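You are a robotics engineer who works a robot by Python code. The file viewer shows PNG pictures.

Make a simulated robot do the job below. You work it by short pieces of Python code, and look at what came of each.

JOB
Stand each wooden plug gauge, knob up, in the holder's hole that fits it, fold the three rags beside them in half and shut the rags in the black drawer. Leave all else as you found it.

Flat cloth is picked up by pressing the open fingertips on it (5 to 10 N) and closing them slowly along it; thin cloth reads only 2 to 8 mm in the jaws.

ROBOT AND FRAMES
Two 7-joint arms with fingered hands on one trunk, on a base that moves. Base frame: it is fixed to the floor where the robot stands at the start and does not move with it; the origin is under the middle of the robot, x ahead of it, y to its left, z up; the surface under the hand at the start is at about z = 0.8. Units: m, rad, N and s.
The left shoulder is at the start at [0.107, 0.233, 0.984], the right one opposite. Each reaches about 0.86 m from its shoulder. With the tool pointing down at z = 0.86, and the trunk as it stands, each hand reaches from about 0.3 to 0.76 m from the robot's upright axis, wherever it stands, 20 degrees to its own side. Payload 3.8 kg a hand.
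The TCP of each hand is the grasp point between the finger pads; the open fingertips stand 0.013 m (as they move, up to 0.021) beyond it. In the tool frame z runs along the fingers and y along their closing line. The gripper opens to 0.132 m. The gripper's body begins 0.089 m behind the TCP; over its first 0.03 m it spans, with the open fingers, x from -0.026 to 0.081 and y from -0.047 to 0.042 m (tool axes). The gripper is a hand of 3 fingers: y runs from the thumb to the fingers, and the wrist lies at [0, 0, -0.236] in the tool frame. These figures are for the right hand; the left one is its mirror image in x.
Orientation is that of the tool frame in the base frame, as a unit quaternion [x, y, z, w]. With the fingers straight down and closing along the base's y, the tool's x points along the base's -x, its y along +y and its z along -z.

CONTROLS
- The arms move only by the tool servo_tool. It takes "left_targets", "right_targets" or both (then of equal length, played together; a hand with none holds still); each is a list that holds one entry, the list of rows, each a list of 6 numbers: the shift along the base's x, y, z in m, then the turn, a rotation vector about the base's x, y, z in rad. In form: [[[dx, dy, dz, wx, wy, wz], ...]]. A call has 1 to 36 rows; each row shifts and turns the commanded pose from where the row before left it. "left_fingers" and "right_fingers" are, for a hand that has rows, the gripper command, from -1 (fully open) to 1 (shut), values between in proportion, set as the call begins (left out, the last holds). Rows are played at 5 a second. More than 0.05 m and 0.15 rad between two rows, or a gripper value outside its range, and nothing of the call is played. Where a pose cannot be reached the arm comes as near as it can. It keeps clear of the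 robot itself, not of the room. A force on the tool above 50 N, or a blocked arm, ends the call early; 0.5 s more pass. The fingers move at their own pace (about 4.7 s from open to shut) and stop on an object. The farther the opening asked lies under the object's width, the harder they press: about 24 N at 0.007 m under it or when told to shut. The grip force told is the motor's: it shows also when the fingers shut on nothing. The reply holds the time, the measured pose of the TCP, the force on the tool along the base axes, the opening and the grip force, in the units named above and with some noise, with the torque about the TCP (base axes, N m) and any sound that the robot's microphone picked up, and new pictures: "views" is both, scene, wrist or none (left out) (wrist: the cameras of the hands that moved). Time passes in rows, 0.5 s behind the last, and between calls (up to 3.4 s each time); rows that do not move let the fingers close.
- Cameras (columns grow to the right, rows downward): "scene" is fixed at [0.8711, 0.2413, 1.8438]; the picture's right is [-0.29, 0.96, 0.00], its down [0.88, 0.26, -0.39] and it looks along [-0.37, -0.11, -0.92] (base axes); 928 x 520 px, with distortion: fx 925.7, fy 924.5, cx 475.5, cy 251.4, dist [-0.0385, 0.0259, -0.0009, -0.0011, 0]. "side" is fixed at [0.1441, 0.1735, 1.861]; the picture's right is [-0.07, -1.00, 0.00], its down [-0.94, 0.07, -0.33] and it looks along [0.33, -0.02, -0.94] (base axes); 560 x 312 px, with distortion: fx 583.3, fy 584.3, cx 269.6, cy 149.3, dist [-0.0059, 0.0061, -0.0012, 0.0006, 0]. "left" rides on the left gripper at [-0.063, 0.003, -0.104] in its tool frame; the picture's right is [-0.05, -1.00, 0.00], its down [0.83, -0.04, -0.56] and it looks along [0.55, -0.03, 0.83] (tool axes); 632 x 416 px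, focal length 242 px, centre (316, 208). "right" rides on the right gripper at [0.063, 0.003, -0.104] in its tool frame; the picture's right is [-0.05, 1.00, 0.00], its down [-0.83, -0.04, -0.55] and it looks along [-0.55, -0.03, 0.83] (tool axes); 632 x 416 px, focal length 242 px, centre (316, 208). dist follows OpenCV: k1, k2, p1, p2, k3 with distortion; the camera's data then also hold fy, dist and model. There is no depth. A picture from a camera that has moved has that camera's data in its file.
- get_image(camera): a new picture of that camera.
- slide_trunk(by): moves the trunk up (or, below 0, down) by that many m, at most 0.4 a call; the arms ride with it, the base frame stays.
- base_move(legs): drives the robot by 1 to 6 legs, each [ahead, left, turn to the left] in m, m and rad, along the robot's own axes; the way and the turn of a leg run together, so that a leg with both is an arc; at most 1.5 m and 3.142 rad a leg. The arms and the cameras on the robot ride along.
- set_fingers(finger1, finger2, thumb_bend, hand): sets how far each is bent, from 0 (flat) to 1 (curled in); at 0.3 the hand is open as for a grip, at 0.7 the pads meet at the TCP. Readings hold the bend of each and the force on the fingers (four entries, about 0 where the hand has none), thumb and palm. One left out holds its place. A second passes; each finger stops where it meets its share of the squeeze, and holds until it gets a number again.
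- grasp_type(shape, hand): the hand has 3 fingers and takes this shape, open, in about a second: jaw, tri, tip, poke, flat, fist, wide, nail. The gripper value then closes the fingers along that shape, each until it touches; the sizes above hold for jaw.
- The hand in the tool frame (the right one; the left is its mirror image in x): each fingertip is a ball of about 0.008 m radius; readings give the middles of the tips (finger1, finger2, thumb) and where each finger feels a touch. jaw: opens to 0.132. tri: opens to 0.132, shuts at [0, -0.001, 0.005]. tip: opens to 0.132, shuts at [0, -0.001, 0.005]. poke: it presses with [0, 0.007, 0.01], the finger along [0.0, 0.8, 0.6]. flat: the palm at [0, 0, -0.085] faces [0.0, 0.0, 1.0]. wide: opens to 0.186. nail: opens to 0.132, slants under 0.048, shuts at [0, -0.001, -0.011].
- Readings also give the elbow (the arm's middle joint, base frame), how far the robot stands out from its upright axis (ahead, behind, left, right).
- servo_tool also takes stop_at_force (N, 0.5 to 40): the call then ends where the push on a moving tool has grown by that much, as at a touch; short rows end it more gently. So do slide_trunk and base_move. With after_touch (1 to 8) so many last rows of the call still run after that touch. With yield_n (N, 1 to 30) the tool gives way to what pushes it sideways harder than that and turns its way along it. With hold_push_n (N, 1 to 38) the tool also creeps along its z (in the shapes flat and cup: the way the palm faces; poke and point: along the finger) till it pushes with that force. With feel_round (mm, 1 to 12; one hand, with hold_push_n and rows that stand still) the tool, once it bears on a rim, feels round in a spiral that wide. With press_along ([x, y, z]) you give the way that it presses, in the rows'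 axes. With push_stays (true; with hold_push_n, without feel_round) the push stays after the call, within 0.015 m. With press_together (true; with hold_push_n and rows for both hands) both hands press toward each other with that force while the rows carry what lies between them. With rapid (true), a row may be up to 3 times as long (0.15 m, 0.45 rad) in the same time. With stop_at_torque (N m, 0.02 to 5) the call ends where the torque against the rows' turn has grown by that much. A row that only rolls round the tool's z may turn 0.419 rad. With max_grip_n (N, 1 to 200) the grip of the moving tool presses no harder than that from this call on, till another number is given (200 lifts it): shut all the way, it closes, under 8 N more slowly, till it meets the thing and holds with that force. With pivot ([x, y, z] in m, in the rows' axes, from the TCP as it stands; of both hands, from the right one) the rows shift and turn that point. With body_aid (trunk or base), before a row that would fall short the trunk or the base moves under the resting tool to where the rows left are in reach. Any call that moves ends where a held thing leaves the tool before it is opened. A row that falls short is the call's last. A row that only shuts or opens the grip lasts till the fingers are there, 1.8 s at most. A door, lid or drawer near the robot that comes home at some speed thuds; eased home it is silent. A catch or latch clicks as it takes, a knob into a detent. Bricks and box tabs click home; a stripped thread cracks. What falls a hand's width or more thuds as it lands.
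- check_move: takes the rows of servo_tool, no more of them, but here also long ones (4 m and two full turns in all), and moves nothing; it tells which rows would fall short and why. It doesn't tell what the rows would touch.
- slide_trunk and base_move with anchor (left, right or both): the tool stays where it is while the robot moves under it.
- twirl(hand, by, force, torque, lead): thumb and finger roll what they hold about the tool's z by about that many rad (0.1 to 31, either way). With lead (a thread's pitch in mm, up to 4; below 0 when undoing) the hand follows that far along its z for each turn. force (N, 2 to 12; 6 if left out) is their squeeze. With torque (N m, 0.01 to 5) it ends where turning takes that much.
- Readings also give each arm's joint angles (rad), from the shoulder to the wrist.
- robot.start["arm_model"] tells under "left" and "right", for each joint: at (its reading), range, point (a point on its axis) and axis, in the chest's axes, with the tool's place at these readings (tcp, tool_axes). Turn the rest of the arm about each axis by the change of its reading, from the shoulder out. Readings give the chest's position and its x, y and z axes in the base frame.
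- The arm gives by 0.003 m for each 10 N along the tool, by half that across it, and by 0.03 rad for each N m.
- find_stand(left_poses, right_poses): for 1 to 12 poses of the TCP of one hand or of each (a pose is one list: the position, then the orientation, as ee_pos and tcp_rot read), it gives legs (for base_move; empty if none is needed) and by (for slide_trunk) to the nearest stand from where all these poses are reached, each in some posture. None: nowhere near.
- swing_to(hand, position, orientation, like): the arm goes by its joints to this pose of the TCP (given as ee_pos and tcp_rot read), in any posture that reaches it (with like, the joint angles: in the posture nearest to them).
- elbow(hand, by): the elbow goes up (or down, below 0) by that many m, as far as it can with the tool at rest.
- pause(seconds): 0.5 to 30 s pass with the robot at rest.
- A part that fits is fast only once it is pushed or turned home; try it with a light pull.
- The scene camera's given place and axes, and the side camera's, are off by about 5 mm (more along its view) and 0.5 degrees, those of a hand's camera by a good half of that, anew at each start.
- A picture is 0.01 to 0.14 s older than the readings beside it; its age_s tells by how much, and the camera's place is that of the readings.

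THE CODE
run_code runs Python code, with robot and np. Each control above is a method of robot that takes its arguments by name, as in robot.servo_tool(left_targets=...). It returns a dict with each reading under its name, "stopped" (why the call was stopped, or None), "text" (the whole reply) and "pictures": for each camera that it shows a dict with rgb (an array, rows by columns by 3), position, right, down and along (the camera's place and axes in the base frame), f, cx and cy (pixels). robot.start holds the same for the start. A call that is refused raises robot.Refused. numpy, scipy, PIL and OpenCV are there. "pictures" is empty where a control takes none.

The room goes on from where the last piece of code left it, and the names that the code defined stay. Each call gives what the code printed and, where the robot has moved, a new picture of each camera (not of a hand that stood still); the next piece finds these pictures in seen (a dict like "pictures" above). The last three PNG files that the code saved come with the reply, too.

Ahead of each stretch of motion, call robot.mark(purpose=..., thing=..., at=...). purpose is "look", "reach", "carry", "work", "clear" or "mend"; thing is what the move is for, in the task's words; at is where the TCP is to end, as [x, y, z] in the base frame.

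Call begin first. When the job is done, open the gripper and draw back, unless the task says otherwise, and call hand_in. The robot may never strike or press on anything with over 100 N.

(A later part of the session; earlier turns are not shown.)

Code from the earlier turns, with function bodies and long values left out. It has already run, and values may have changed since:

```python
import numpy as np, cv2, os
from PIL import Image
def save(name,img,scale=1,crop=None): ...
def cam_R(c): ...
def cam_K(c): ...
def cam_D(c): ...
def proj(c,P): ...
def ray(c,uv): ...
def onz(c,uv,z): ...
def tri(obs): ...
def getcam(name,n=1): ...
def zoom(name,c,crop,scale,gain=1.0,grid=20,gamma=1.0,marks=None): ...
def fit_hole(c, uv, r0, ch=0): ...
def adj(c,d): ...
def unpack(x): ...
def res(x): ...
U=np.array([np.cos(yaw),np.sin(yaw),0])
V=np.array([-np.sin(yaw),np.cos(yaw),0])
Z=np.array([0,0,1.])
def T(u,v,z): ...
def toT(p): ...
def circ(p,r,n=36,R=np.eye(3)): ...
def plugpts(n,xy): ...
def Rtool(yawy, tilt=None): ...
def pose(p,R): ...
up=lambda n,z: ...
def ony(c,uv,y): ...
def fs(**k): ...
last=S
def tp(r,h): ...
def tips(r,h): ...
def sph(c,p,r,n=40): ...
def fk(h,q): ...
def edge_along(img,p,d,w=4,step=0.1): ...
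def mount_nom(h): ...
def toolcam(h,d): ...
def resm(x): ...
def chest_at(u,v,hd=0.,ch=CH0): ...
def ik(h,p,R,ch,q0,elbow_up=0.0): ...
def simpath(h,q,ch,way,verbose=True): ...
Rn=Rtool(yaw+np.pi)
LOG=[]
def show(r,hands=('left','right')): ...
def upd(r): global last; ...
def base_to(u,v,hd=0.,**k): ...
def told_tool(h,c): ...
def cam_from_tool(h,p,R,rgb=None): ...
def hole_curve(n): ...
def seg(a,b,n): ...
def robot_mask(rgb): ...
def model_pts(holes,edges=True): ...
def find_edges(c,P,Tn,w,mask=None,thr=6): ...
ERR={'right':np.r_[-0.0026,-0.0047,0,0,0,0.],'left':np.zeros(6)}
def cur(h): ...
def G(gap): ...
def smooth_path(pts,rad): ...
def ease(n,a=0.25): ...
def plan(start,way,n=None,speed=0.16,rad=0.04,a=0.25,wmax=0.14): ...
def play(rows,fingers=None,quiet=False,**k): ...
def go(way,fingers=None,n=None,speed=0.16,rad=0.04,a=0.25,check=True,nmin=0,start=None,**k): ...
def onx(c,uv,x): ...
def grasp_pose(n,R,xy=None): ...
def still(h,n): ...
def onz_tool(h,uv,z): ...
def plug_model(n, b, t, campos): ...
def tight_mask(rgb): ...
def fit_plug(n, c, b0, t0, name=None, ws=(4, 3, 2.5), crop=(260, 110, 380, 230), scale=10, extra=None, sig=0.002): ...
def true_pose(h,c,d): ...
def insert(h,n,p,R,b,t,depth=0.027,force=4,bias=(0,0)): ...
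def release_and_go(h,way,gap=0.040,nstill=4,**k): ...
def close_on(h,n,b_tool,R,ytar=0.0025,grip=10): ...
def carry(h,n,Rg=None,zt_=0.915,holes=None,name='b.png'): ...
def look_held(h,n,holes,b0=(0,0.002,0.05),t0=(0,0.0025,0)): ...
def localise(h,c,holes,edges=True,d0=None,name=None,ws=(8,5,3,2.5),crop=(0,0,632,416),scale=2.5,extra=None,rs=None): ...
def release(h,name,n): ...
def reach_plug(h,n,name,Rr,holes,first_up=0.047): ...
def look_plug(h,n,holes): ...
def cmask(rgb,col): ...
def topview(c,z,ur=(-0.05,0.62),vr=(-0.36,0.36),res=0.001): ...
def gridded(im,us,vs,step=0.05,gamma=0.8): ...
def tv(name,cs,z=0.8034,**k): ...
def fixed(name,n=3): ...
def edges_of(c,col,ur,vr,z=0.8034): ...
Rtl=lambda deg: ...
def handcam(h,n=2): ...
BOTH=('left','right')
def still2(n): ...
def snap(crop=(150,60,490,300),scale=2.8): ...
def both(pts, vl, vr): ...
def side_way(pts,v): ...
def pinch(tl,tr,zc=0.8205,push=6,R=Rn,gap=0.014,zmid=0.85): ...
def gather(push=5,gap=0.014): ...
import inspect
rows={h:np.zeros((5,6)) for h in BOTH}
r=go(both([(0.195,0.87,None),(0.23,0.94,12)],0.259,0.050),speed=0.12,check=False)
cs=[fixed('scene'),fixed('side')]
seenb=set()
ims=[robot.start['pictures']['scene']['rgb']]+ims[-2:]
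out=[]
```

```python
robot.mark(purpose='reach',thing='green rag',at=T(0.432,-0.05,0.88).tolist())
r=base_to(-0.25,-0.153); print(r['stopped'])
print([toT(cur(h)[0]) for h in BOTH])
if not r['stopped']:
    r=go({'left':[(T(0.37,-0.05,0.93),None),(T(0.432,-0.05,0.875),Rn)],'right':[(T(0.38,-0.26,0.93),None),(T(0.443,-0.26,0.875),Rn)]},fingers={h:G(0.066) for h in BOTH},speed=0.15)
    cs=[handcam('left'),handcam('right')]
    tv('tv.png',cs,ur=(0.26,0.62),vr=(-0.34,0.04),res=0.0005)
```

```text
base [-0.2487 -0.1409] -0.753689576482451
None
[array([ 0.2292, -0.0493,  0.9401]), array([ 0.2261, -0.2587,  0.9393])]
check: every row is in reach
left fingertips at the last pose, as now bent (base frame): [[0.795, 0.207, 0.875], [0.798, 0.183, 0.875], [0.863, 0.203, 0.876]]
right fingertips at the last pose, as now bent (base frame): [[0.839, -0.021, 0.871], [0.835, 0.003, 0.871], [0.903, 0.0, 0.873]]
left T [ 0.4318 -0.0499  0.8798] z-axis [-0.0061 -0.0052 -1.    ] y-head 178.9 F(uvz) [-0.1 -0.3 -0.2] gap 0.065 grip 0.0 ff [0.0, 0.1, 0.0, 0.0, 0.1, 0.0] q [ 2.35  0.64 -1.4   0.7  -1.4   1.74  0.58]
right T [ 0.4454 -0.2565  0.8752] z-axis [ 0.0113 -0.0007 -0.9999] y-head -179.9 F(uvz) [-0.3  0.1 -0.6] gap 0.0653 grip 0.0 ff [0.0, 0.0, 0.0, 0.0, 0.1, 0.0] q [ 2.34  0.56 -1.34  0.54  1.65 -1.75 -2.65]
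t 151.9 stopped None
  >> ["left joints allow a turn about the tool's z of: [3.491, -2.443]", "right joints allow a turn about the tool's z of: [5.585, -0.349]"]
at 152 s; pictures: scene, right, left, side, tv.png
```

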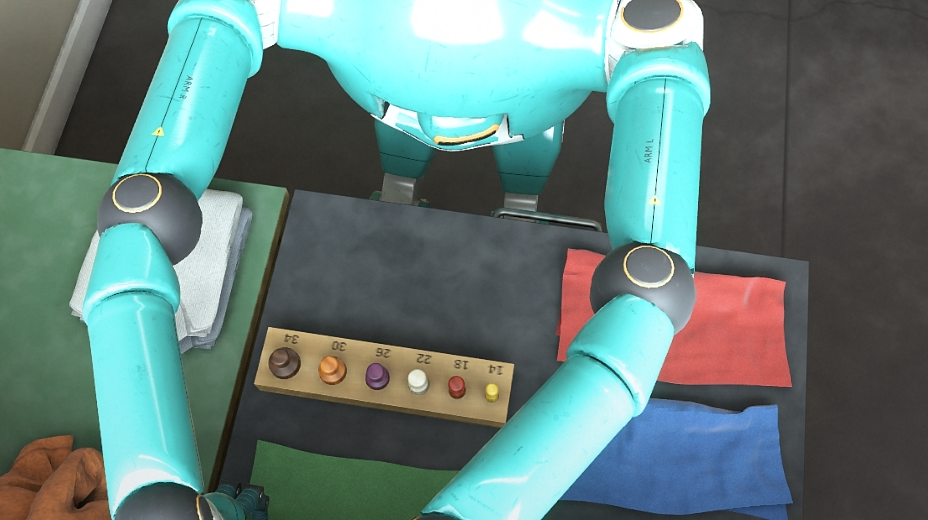

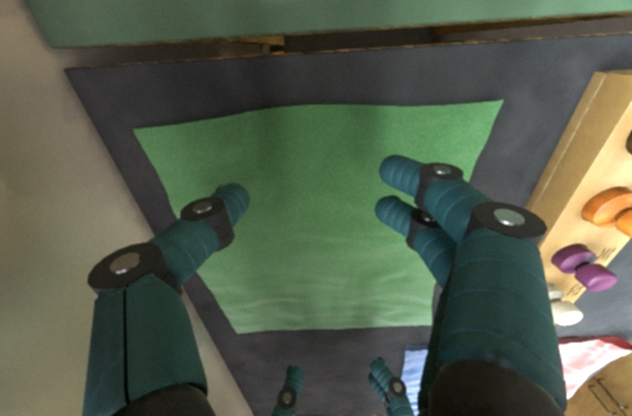

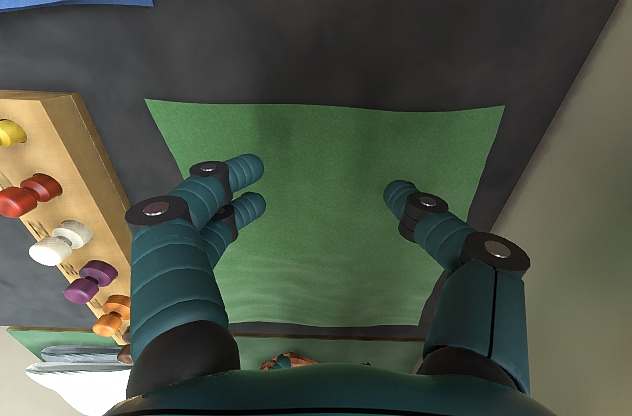

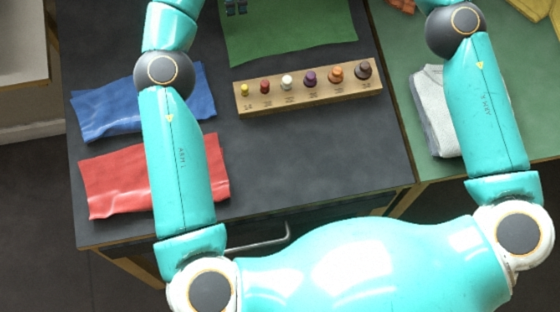

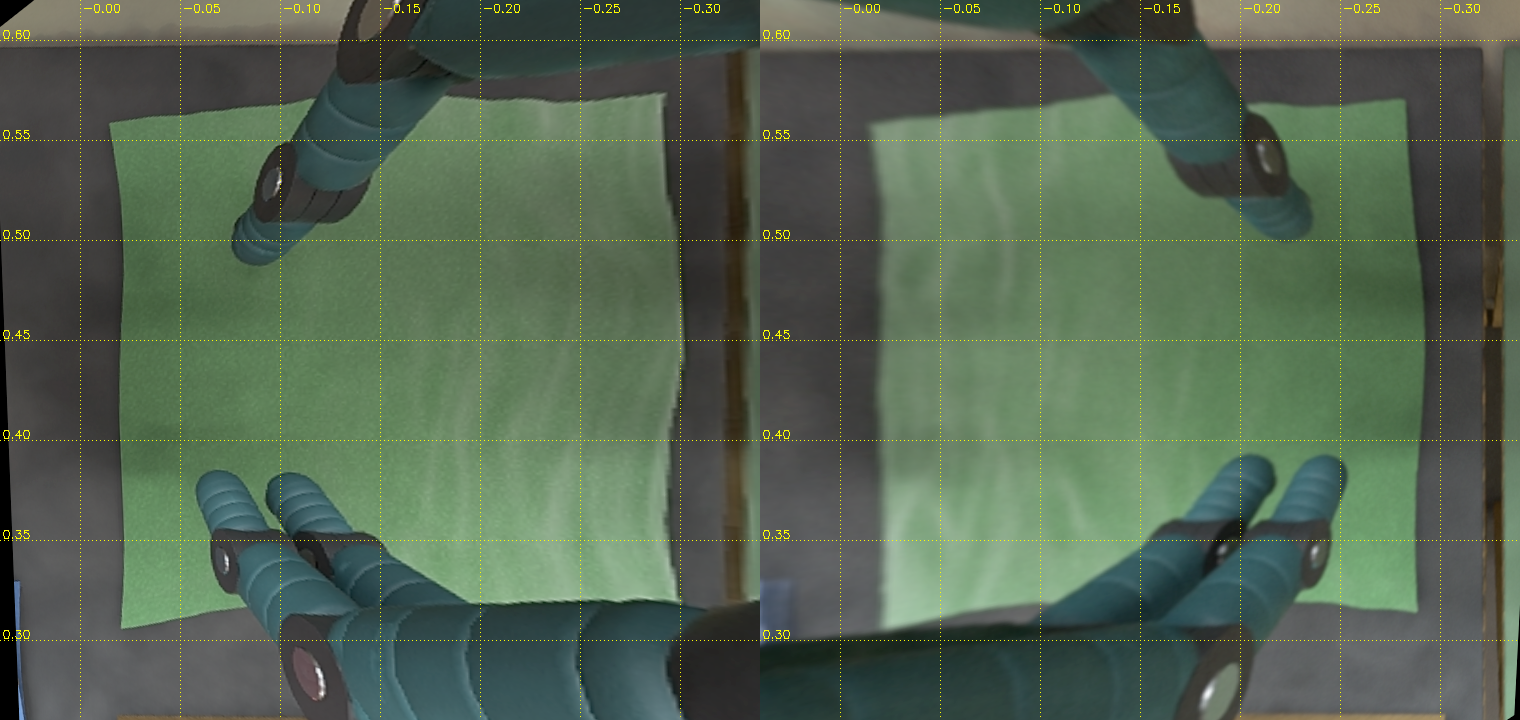

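```python
robot.mark(purpose='reach',thing='green rag',at=T(0.44,-0.05,0.815).tolist())
r=pinch((0.439,-0.05),(0.446,-0.26),push=6)
r=play(still2(8),{h:G(0.018) for h in BOTH},hold_push_n=6,max_grip_n=12)
print([r[h+'_fingertips'] for h in BOTH])
snap()
```

```text
left T [ 0.4399 -0.0493  0.8258] z-axis [ 0.006   0.0053 -1.    ] y-head 179.7 F(uvz) [ 0.1 -0.2 -0.3] gap 0.065 grip 0.0 ff [0.1, 0.0, 0.0, 0.0, 0.0, 0.0] q [ 2.27  0.63 -1.42  0.74 -1.43  1.65  0.61]
right T [ 0.4495 -0.2563  0.8225] z-axis [ 0.0128  0.0006 -0.9999] y-head -179.9 F(uvz) [ 0.   0.  -0.5] gap 0.0653 grip 0.0 ff [0.1, 0.0, 0.0, 0.0, 0.1, 0.1] q [ 2.24  0.58 -1.32  0.63  1.61 -1.67 -2.61]
t 153.1 stopped None
  >> ["left joints allow a turn about the tool's z of: [3.491, -2.443]", "right joints allow a turn about the tool's z of: [5.585, -0.349]"]
left T [ 0.4386 -0.0497  0.8208] z-axis [ 0.003   0.0026 -1.    ] y-head 179.7 F(uvz) [ 1.2 -0.4  6.2] gap 0.0646 grip 0.0 ff [0.1, 0.1, 0.0, 0.0, 0.0, 0.0] q [ 2.26  0.64 -1.42  0.75 -1.43  1.64  0.62]
right T [ 0.4492 -0.2562  0.8148] z-axis [ 0.01    0.0008 -0.9999] y-head -179.9 F(uvz) [ 1.  -0.3  5.1] gap 0.0653 grip 0.1 ff [0.0, 0.0, 0.1, 0.1, 0.0, 0.0] q [ 2.23  0.58 -1.32  0.63  1.61 -1.66 -2.61]
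t 154.2 stopped None
  >> ["left joints allow a turn about the tool's z of: [3.491, -2.443]", "right joints allow a turn about the tool's z of: [5.585, -0.349]"]
[array([ 0.4386, -0.0504,  0.8159]), array([ 0.4462, -0.2603,  0.8138])]
left T [ 0.4385 -0.0504  0.8201] z-axis [ 0.0058  0.0024 -1.    ] y-head 179.6 F(uvz) [-1.5  0.3  6.7] gap 0.0147 grip 0.5 ff [0.0, 0.1, 0.1, 0.0, 0.0, 0.0] q [ 2.26  0.64 -1.42  0.75 -1.43  1.64  0.62]
right T [ 0.4481 -0.2558  0.814 ] z-axis [ 0.0126 -0.0022 -0.9999] y-head 180.0 F(uvz) [-1.1 -0.4  5.9] gap 0.0122 grip 0.9 ff [0.0, 0.0, 0.1, 0.1, 1.0, 0.0] q [ 2.22  0.58 -1.32  0.64  1.61 -1.66 -2.6 ]
t 158.0 stopped None
  >> ["left joints allow a turn about the tool's z of: [3.491, -2.443]", "right joints allow a turn about the tool's z of: [5.585, -0.349]"]
[[[-0.012, 0.0152, 0.0035], [0.0122, 0.0198, 0.004], [0.001, -0.0094, 0.0037]], [[0.0121, 0.0199, 0.004], [-0.0121, 0.0135, 0.0038], [0.0, -0.009, 0.0044]]]
at 158 s; pictures: scene, right, left, side, h.png
```

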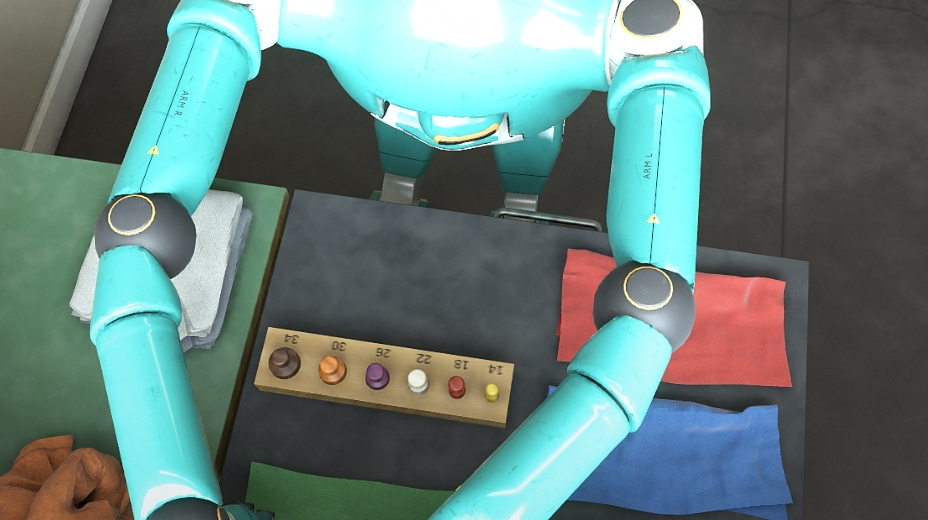

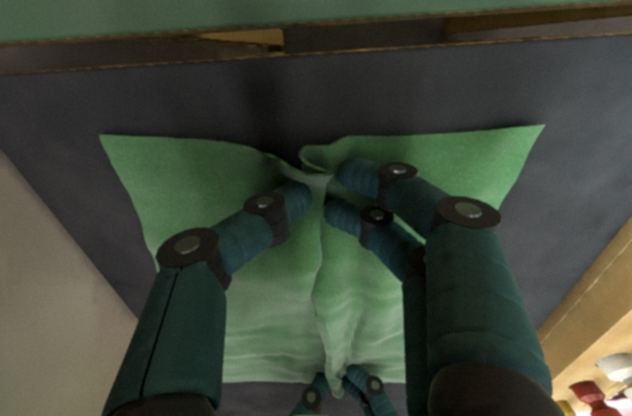

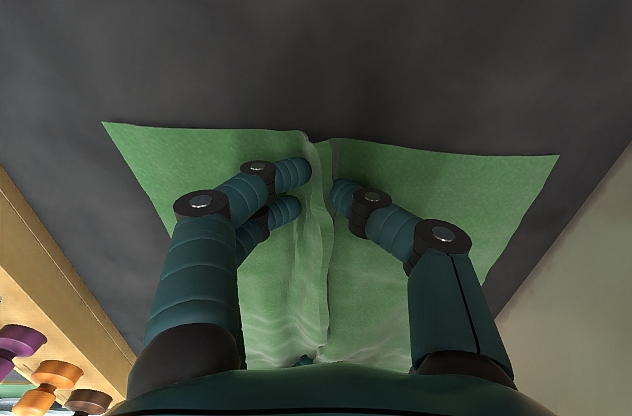

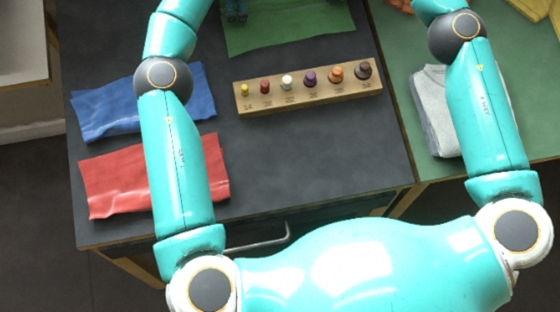

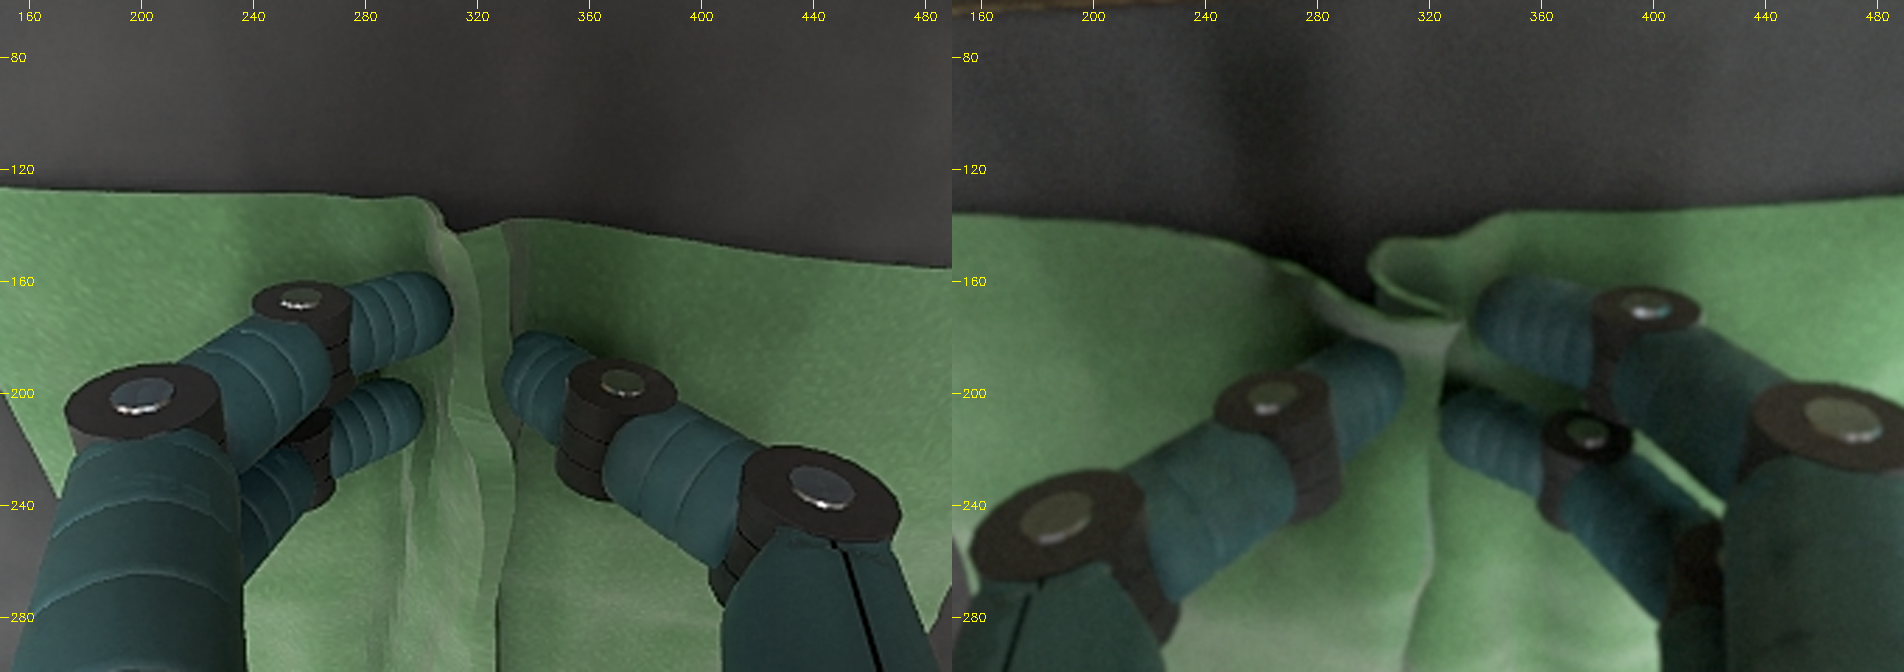

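```python
cl,cr=handcam('left'),handcam('right')
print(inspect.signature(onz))
for c,pp in((cl,[(103,122),(560,156)]),(cr,[(545,125),(100,134)])):
    print([toT(onz(c,p,0.803)) for p in pp])
tv('tv.png',[cl,cr],ur=(0.28,0.60),vr=(-0.34,0.04),res=0.0005)
```

```text
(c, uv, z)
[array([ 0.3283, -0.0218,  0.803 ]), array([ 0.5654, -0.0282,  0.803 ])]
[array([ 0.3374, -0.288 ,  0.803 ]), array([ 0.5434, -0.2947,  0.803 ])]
at 158 s; pictures: tv.png
```

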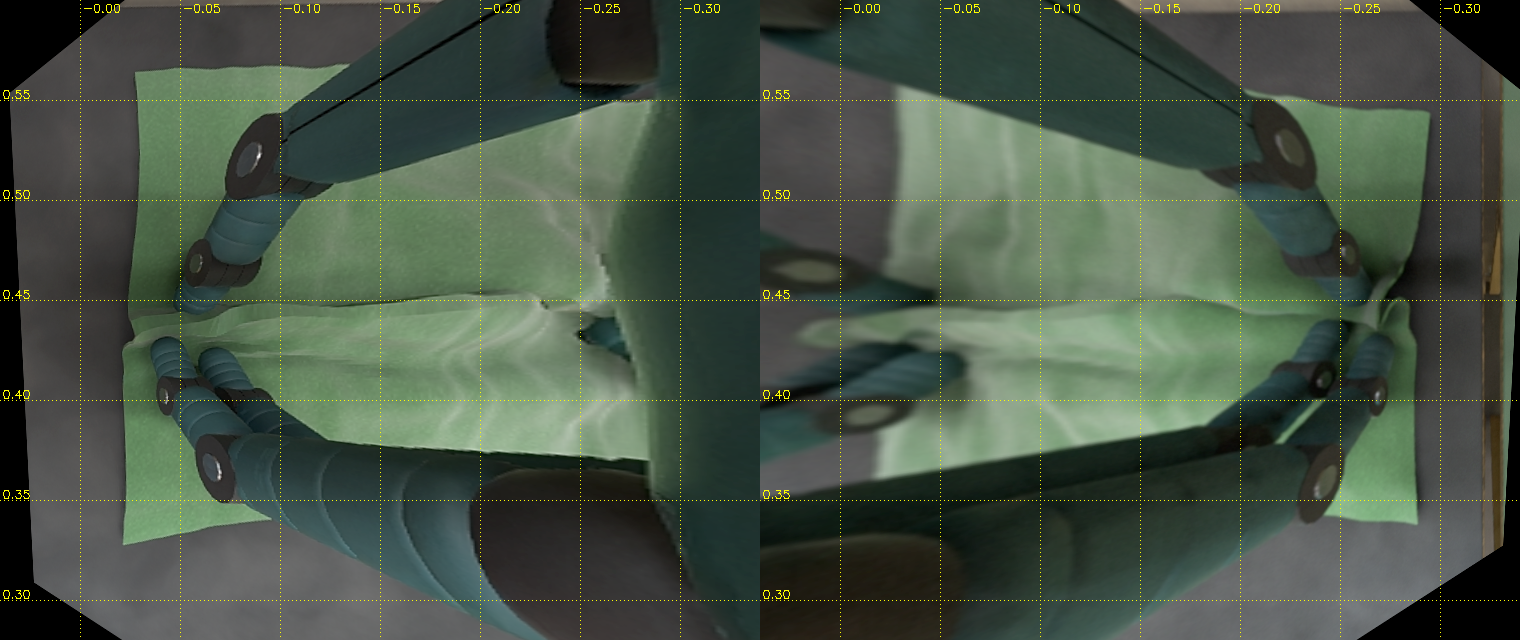

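```python
for r_ in LOG[-40:]:
    if 'left_wrist_torque' in r_ and 'left_ee_pos' in r_ and r_['time_s']>108:
        s=''
        for h in BOTH:
            if h+'_wrist_torque' in r_:
                p,R=tp(r_,h); s+=f" | {h} z{p[2]:.4f} tilt{np.degrees(R[:,2]@U):5.2f} Fu{np.dot(r_[h+'_ft_force'],U):5.1f} Fz{r_[h+'_ft_force'][2]:5.1f} Tv{np.dot(r_[h+'_wrist_torque'],V):6.2f} Tu{np.dot(r_[h+'_wrist_torque'],U):6.2f} gap{r_[h+'_finger_gap']:.3f}"
        print(r_['time_s'],s)
print(ERR,last['left_bend'],last['right_bend'])
```

```text
109.4  | left z0.8789 tilt 0.31 Fu -0.1 Fz  0.2 Tv -0.03 Tu  0.07 gap0.047 | right z0.8756 tilt 0.88 Fu  0.3 Fz -0.6 Tv  0.04 Tu  0.01 gap0.046
110.6  | left z0.8261 tilt-0.01 Fu -0.1 Fz  0.1 Tv -0.03 Tu  0.03 gap0.047 | right z0.8221 tilt 0.88 Fu  0.3 Fz -0.3 Tv  0.04 Tu -0.02 gap0.046
111.8  | left z0.8203 tilt-0.02 Fu  0.4 Fz  7.0 Tv  0.15 Tu -0.01 gap0.047 | right z0.8151 tilt 0.80 Fu  0.1 Fz  5.7 Tv  0.14 Tu -0.03 gap0.046
113.5  | left z0.8187 tilt-0.01 Fu -0.1 Fz  1.5 Tv  0.01 Tu  0.13 gap0.009 | right z0.8120 tilt 0.56 Fu -0.1 Fz -0.7 Tv -0.01 Tu  0.07 gap0.010
114.8  | left z0.8200 tilt 0.06 Fu -0.1 Fz  3.3 Tv -0.02 Tu  0.10 gap0.003 | right z0.8201 tilt 0.56 Fu  0.1 Fz -0.3 Tv  0.01 Tu  0.03 gap0.051
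115.8  | left z0.8200 tilt 0.06 Fu  0.2 Fz  3.4 Tv -0.02 Tu  0.11 gap0.003 | right z0.8145 tilt 0.41 Fu -0.9 Fz  7.4 Tv  0.26 Tu -0.04 gap0.051
117.5  | left z0.8201 tilt 0.06 Fu  0.5 Fz  2.6 Tv -0.01 Tu  0.11 gap0.003 | right z0.8142 tilt 0.23 Fu -3.5 Fz  6.5 Tv  0.23 Tu  0.01 gap0.037
118.5  | left z0.8201 tilt 0.15 Fu  0.6 Fz  2.4 Tv  0.00 Tu  0.13 gap0.003 | right z0.8141 tilt 0.15 Fu -4.9 Fz  6.9 Tv  0.27 Tu -0.04 gap0.031
119.7  | left z0.8201 tilt 0.15 Fu  0.2 Fz  2.6 Tv -0.00 Tu  0.11 gap0.003 | right z0.8151 tilt 0.31 Fu -2.7 Fz  4.2 Tv  0.16 Tu -0.02 gap0.028
121.3  | left z0.8210 tilt-0.01 Fu  0.3 Fz  1.9 Tv -0.03 Tu  0.07 gap0.003 | right z0.8148 tilt 0.81 Fu  2.4 Fz  3.2 Tv  0.01 Tu  0.05 gap0.021
123.0  | left z0.8211 tilt-0.01 Fu -0.1 Fz  1.9 Tv  0.07 Tu  0.03 gap0.000 | right z0.8150 tilt 0.49 Fu -1.8 Fz  5.6 Tv  0.07 Tu  0.05 gap0.021
125.0  | left z0.8212 tilt-0.01 Fu  0.0 Fz  1.6 Tv  0.08 Tu  0.04 gap0.000 | right z0.8139 tilt 0.56 Fu -2.2 Fz  4.5 Tv  0.07 Tu  0.06 gap0.003
126.5  | left z0.8597 tilt-0.01 Fu  0.7 Fz -0.4 Tv  0.11 Tu  0.09 gap0.000 | right z0.8507 tilt 0.56 Fu -0.4 Fz -0.7 Tv -0.09 Tu  0.02 gap0.001
129.4  | left z0.8252 tilt-0.01 Fu  0.4 Fz  0.1 Tv  0.05 Tu  0.06 gap0.053 | right z0.8505 tilt 0.56 Fu -0.2 Fz -0.7 Tv -0.04 Tu -0.01 gap0.001
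130.7  | left z0.8205 tilt-0.10 Fu -0.2 Fz  4.7 Tv  0.21 Tu  0.03 gap0.055 | right z0.8506 tilt 0.56 Fu -0.4 Fz -0.8 Tv -0.08 Tu -0.02 gap0.001
132.6  | left z0.8188 tilt-0.18 Fu -3.5 Fz  6.7 Tv  0.10 Tu -0.04 gap0.014 | right z0.8510 tilt 0.72 Fu  0.0 Fz -1.0 Tv -0.01 Tu  0.02 gap0.001
134.1  | left z0.8189 tilt-0.10 Fu -2.9 Fz  6.3 Tv  0.13 Tu  0.07 gap0.010 | right z0.8510 tilt 0.72 Fu  0.0 Fz -1.0 Tv -0.01 Tu -0.00 gap0.001
135.6  | left z0.8762 tilt-0.01 Fu  0.6 Fz -0.2 Tv  0.10 Tu  0.01 gap0.004 | right z0.8756 tilt 0.64 Fu -0.1 Fz -0.6 Tv -0.02 Tu -0.01 gap0.001
137.8  | left z0.9672 tilt 8.03 Fu -0.2 Fz  0.0 Tv -0.01 Tu  0.07 gap0.004 | right z0.9630 tilt 8.84 Fu -0.2 Fz -0.6 Tv -0.05 Tu -0.02 gap0.001
142.5  | left z0.8316 tilt19.50 Fu  0.1 Fz  0.1 Tv  0.02 Tu  0.02 gap0.004 | right z0.8275 tilt20.12 Fu  0.6 Fz -0.3 Tv  0.05 Tu -0.07 gap0.001
144.6  | left z0.8383 tilt19.97 Fu  0.2 Fz  0.1 Tv  0.05 Tu -0.01 gap0.050 | right z0.8341 tilt20.12 Fu  0.6 Fz -0.8 Tv  0.04 Tu -0.05 gap0.049
146.2  | left z0.9447 tilt11.93 Fu -0.1 Fz  0.0 Tv -0.02 Tu  0.06 gap0.050 | right z0.9413 tilt12.61 Fu  0.2 Fz -0.1 Tv  0.02 Tu -0.09 gap0.049
149.6  | left z0.9449 tilt11.60 Fu -0.0 Fz -0.3 Tv -0.01 Tu  0.01 gap0.050 | right z0.9403 tilt12.76 Fu  0.6 Fz -0.4 Tv  0.09 Tu  0.00 gap0.049
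151.9  | left z0.8798 tilt-0.35 Fu -0.1 Fz -0.2 Tv -0.04 Tu  0.06 gap0.065 | right z0.8752 tilt 0.65 Fu -0.3 Fz -0.6 Tv -0.06 Tu -0.04 gap0.065
153.1  | left z0.8258 tilt 0.34 Fu  0.1 Fz -0.3 Tv  0.01 Tu  0.03 gap0.065 | right z0.8225 tilt 0.73 Fu  0.0 Fz -0.5 Tv -0.02 Tu -0.01 gap0.065
154.2  | left z0.8208 tilt 0.17 Fu  1.2 Fz  6.2 Tv  0.27 Tu  0.03 gap0.065 | right z0.8148 tilt 0.57 Fu  1.0 Fz  5.1 Tv  0.33 Tu  0.02 gap0.065
158.0  | left z0.8201 tilt 0.33 Fu -1.5 Fz  6.7 Tv  0.02 Tu  0.02 gap0.015 | right z0.8140 tilt 0.72 Fu -1.1 Fz  5.9 Tv  0.01 Tu -0.02 gap0.012
{'right': array([-0.0031, -0.0051, -0.0015, -0.0033,  0.0097, -0.002 ]), 'left': array([ 0.0008, -0.0009, -0.0052,  0.0005, -0.0002,  0.0135])} [0.66, 0.63, 0.68] [0.63, 0.68, 0.69]
at 158 s; pictures: none, as the robot has not moved
```

```python
robot.mark(purpose='mend',thing='green rag',at=T(0.439,-0.05,0.815).tolist())
rows=np.zeros((2,6)); rows[:,2]=0.003
r=play({'left':rows},quiet=True)
r=upd(robot.set_fingers(thumb_bend=0.485,hand='left')); print(r['left_fingertips'],r['left_bend'])
rows=np.zeros((5,6)); rows[:2,2]=-0.0022; rows[:2,3:]=V*np.radians(2.0)/2
r=play({'left':rows},hold_push_n=6.5)
print('Tv',np.dot(r['left_wrist_torque'],V),r['left_fingertips'],toT(cur('left')[0]))
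snap()
```

```text
>> ["left joints allow a turn about the tool's z of: [3.491, -2.443]", 'stopped in row 2 (left hand): the held thing left the tool; the commanded pose is now the measured one']
[[-0.0117, 0.0178, 0.0053], [0.012, 0.0176, 0.0042], [0.0006, -0.0448, 0.0036]] [0.65, 0.65, 0.48]
left T [ 0.4394 -0.0493  0.82  ] z-axis [-0.0181  0.0055 -0.9998] y-head 179.7 F(uvz) [-0.7  0.4  6.3] gap 0.048 grip 0.0 ff [0.0, 0.0, 0.1, 0.1, 0.0, 0.0] q [ 2.26  0.6  -1.42  0.68 -1.42  1.66  0.58]
t 161.8 stopped None
  >> ["left joints allow a turn about the tool's z of: [3.491, -2.443]"]
Tv -0.15171352239138894 [[-0.0117, 0.0178, 0.0053], [0.012, 0.0176, 0.0042], [0.0006, -0.0448, 0.0036]] [ 0.4393 -0.05    0.8154]
at 162 s; pictures: scene, left, side, h.png
```

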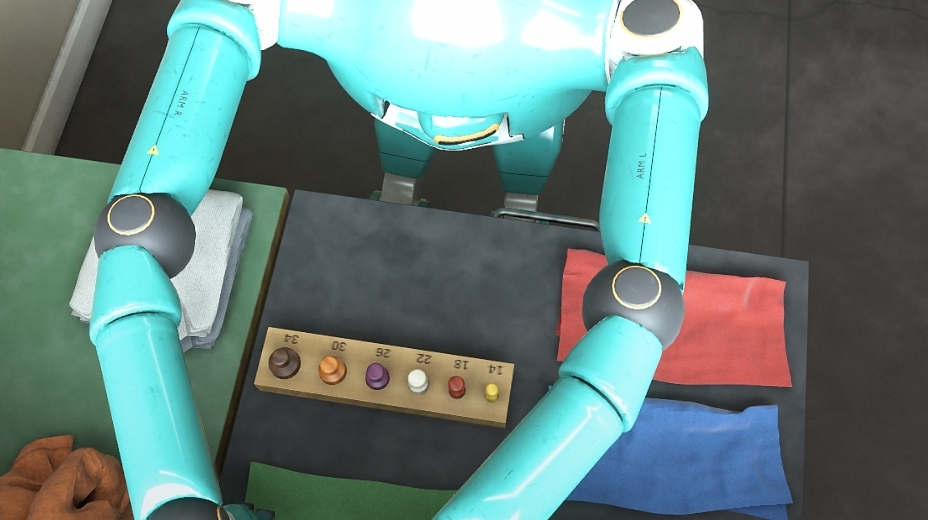

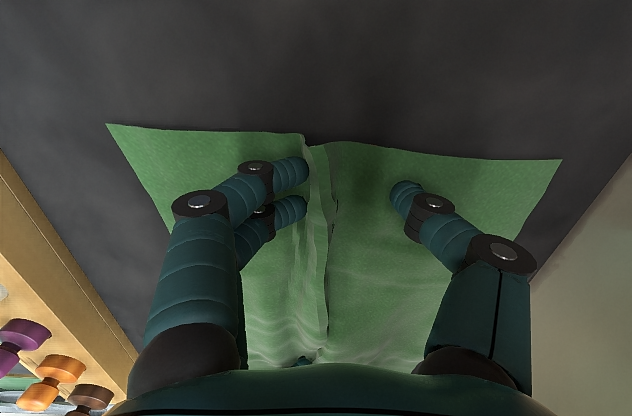

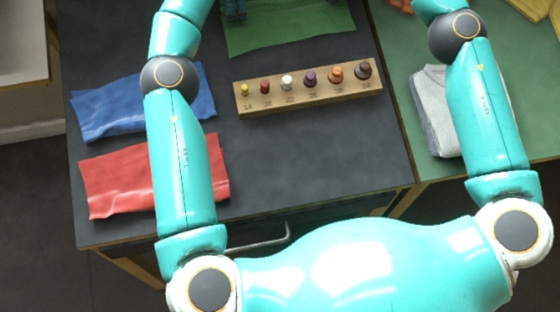

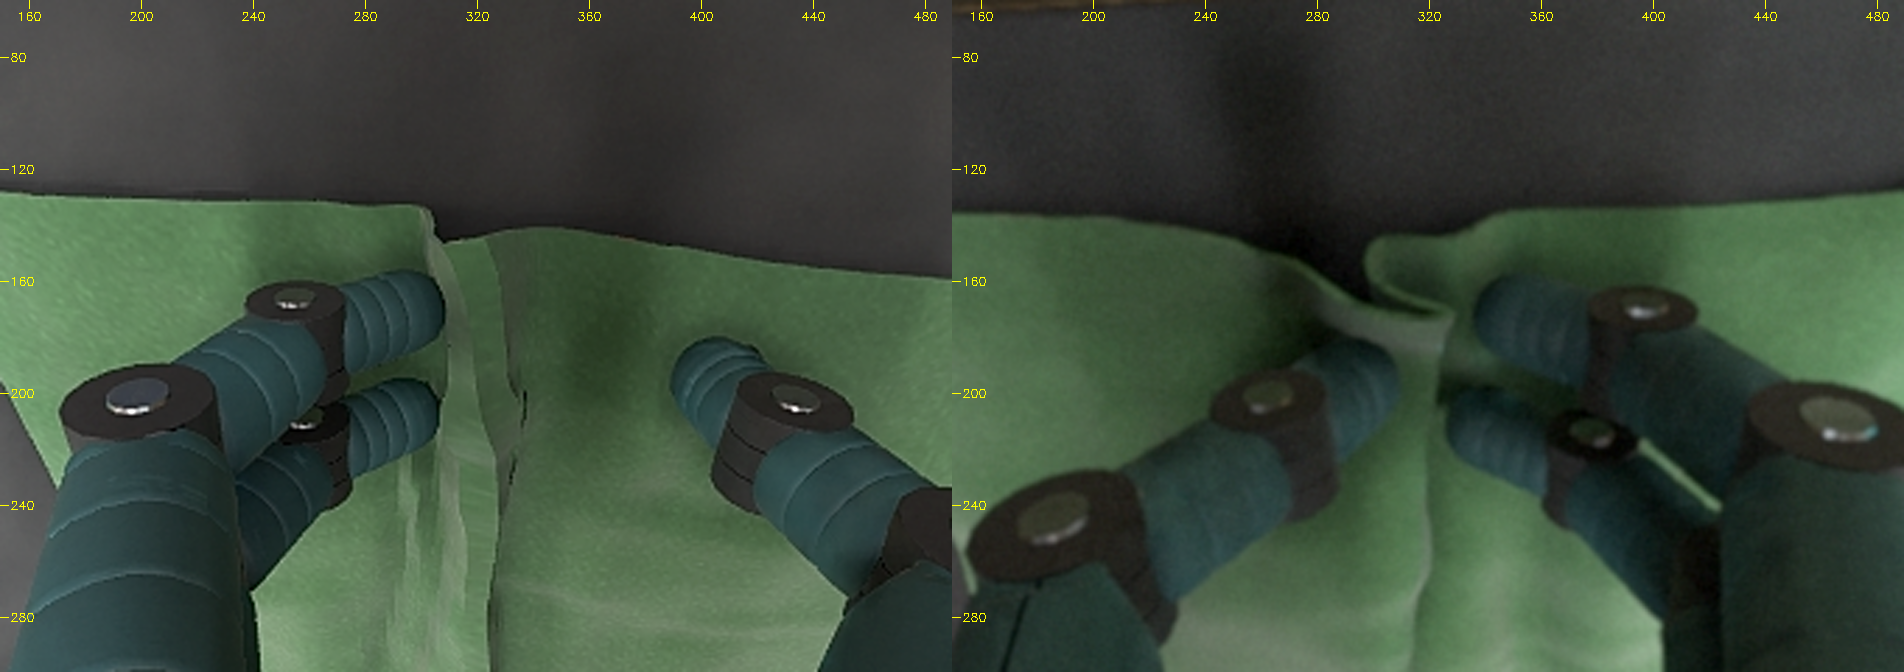

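```python
r=upd(robot.set_fingers(thumb_bend=0.67,hand='left')); print(r['left_fingertips'],r['left_bend'],r['left_ft_force'],r['stopped'])
snap()
cl,cr=handcam('left'),handcam('right')
tv('tv.png',[cl,cr],ur=(0.28,0.60),vr=(-0.34,0.04),res=0.0005)
```

```text
[[-0.0117, 0.0178, 0.0053], [0.012, 0.0176, 0.0042], [-0.0003, -0.04, 0.0068]] [0.64, 0.65, 0.54] [6.1, 0.4, 8.9] None
at 163 s; pictures: scene, left, side, h.png, tv.png
```

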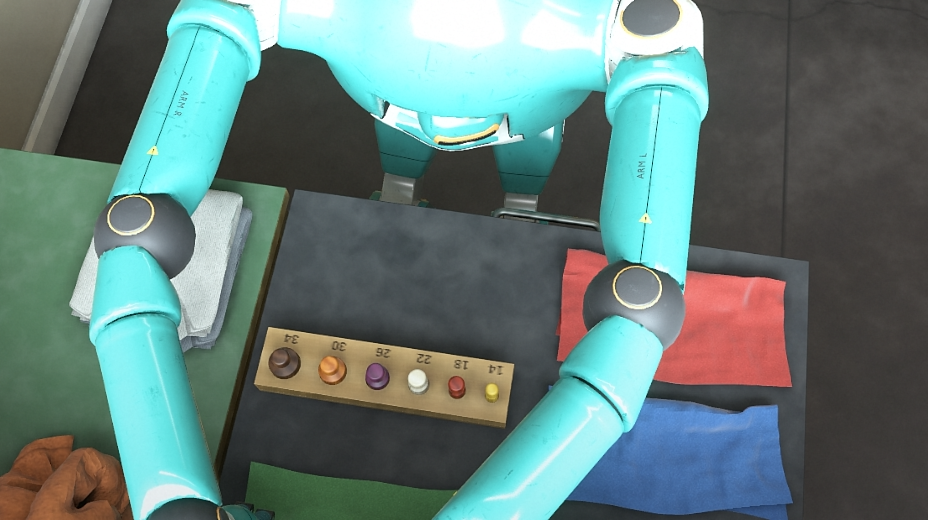

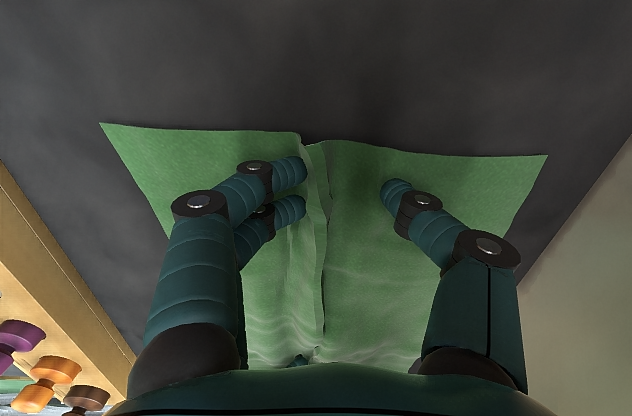

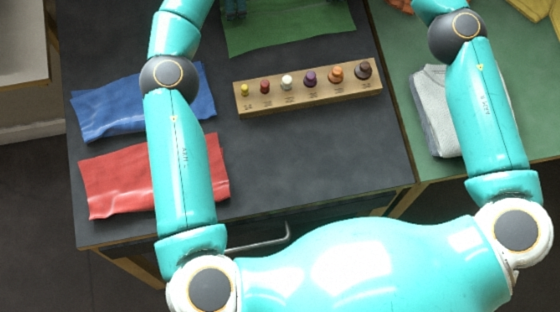

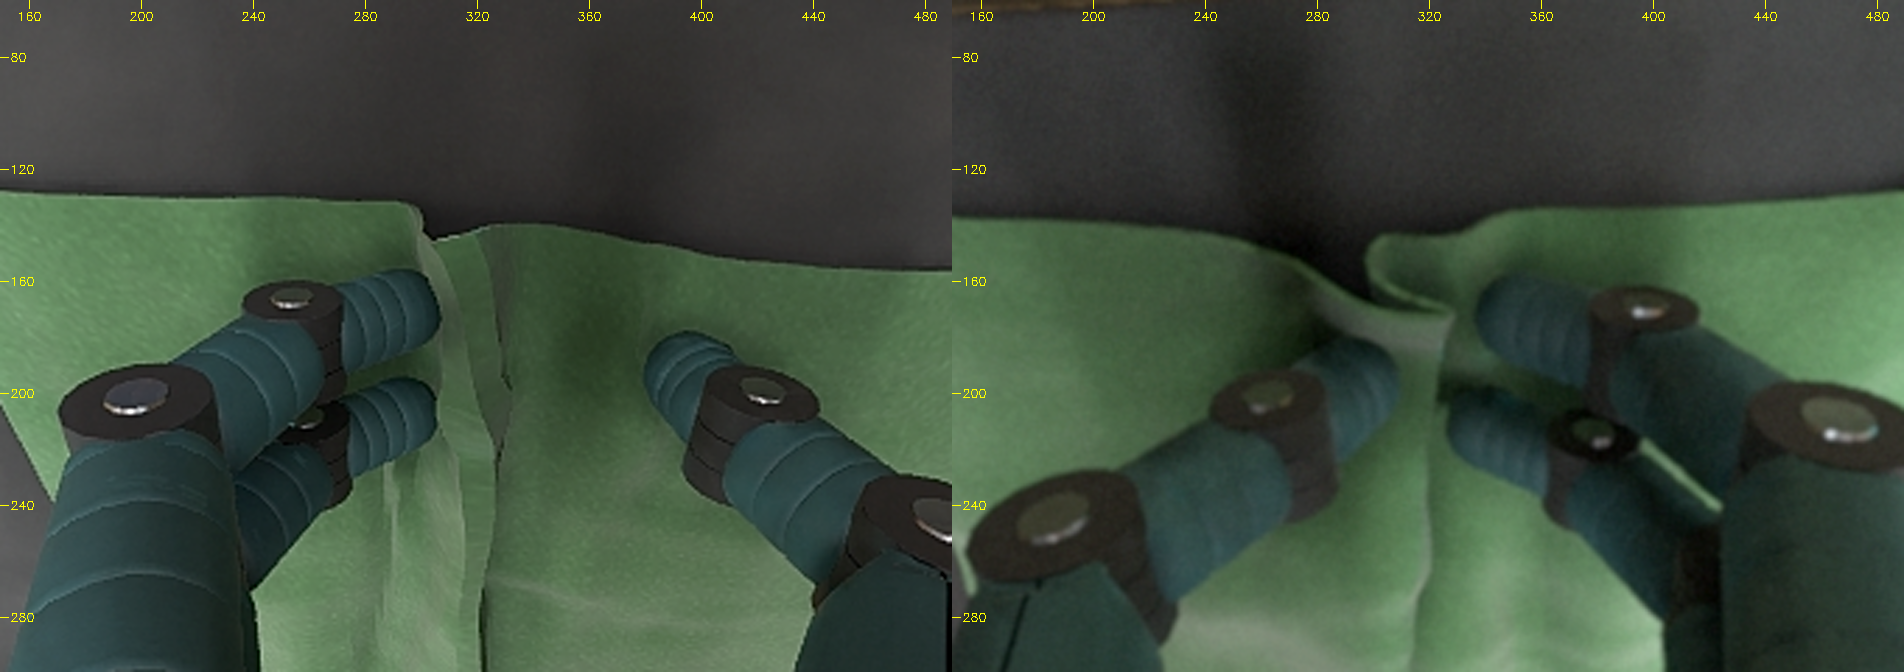

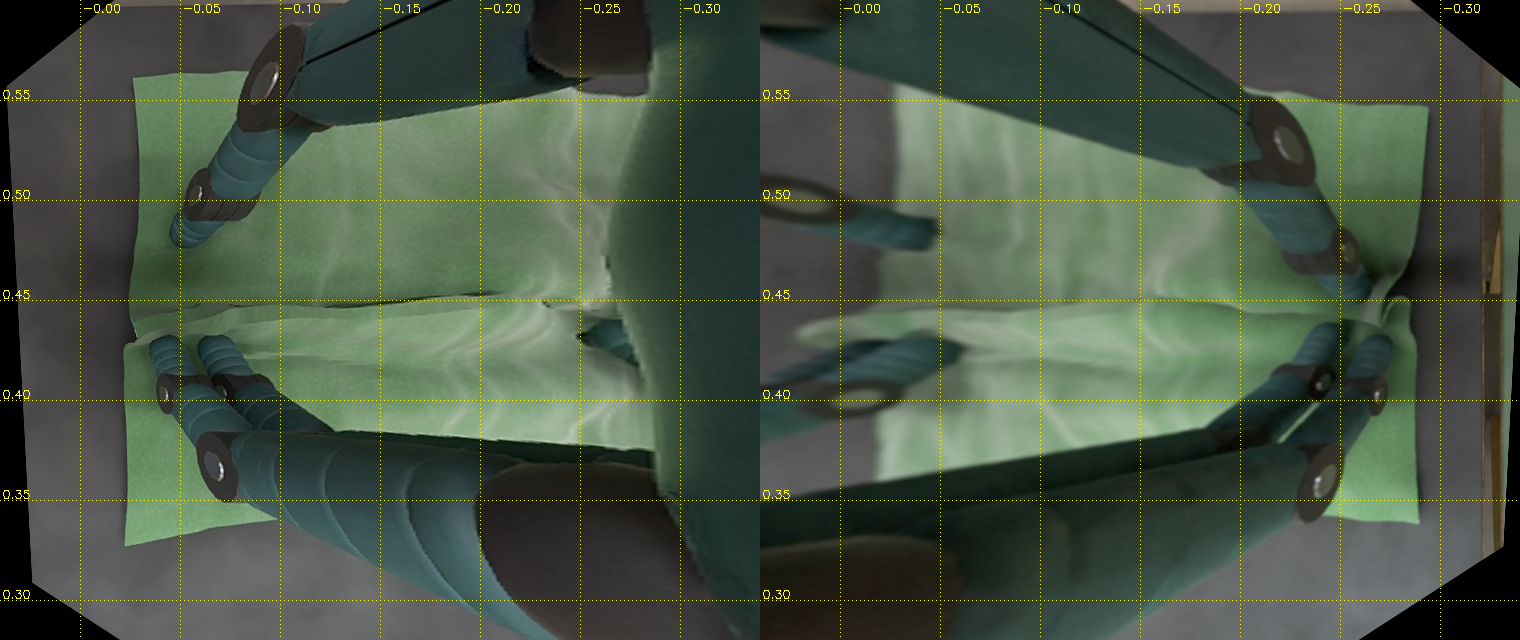

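```python
r=play(still('left',4),hold_push_n=3.5,max_grip_n=20)
print(r['left_fingertips'],r['left_bend'])
r=upd(robot.set_fingers(thumb_bend=0.67,hand='left')); print(r['left_fingertips'],r['left_bend'],r['left_ft_force'],r['stopped'])
snap()
cl,cr=handcam('left'),handcam('right')
tv('tv.png',[cl,cr],ur=(0.28,0.60),vr=(-0.34,0.04),res=0.0005)
```

```text
left T [ 0.4398 -0.0492  0.822 ] z-axis [-0.0224  0.0043 -0.9997] y-head 179.7 F(uvz) [3.1 0.8 3.7] gap 0.0205 grip 0.1 ff [0.0, 0.0, 0.1, 0.0, 0.0, 0.0] q [ 2.27  0.6  -1.42  0.66 -1.42  1.67  0.57]
t 164.2 stopped None
  >> ["left joints allow a turn about the tool's z of: [3.491, -2.443]"]
[[-0.0117, 0.0178, 0.0053], [0.012, 0.0176, 0.0042], [0.0001, -0.0158, 0.0051]] [0.64, 0.65, 0.66]
[[-0.0117, 0.0178, 0.0053], [0.012, 0.0176, 0.0042], [0.0004, -0.0176, 0.005]] [0.64, 0.65, 0.66] [2.8, 1.2, 3.8] None
at 165 s; pictures: scene, left, side, h.png, tv.png
```

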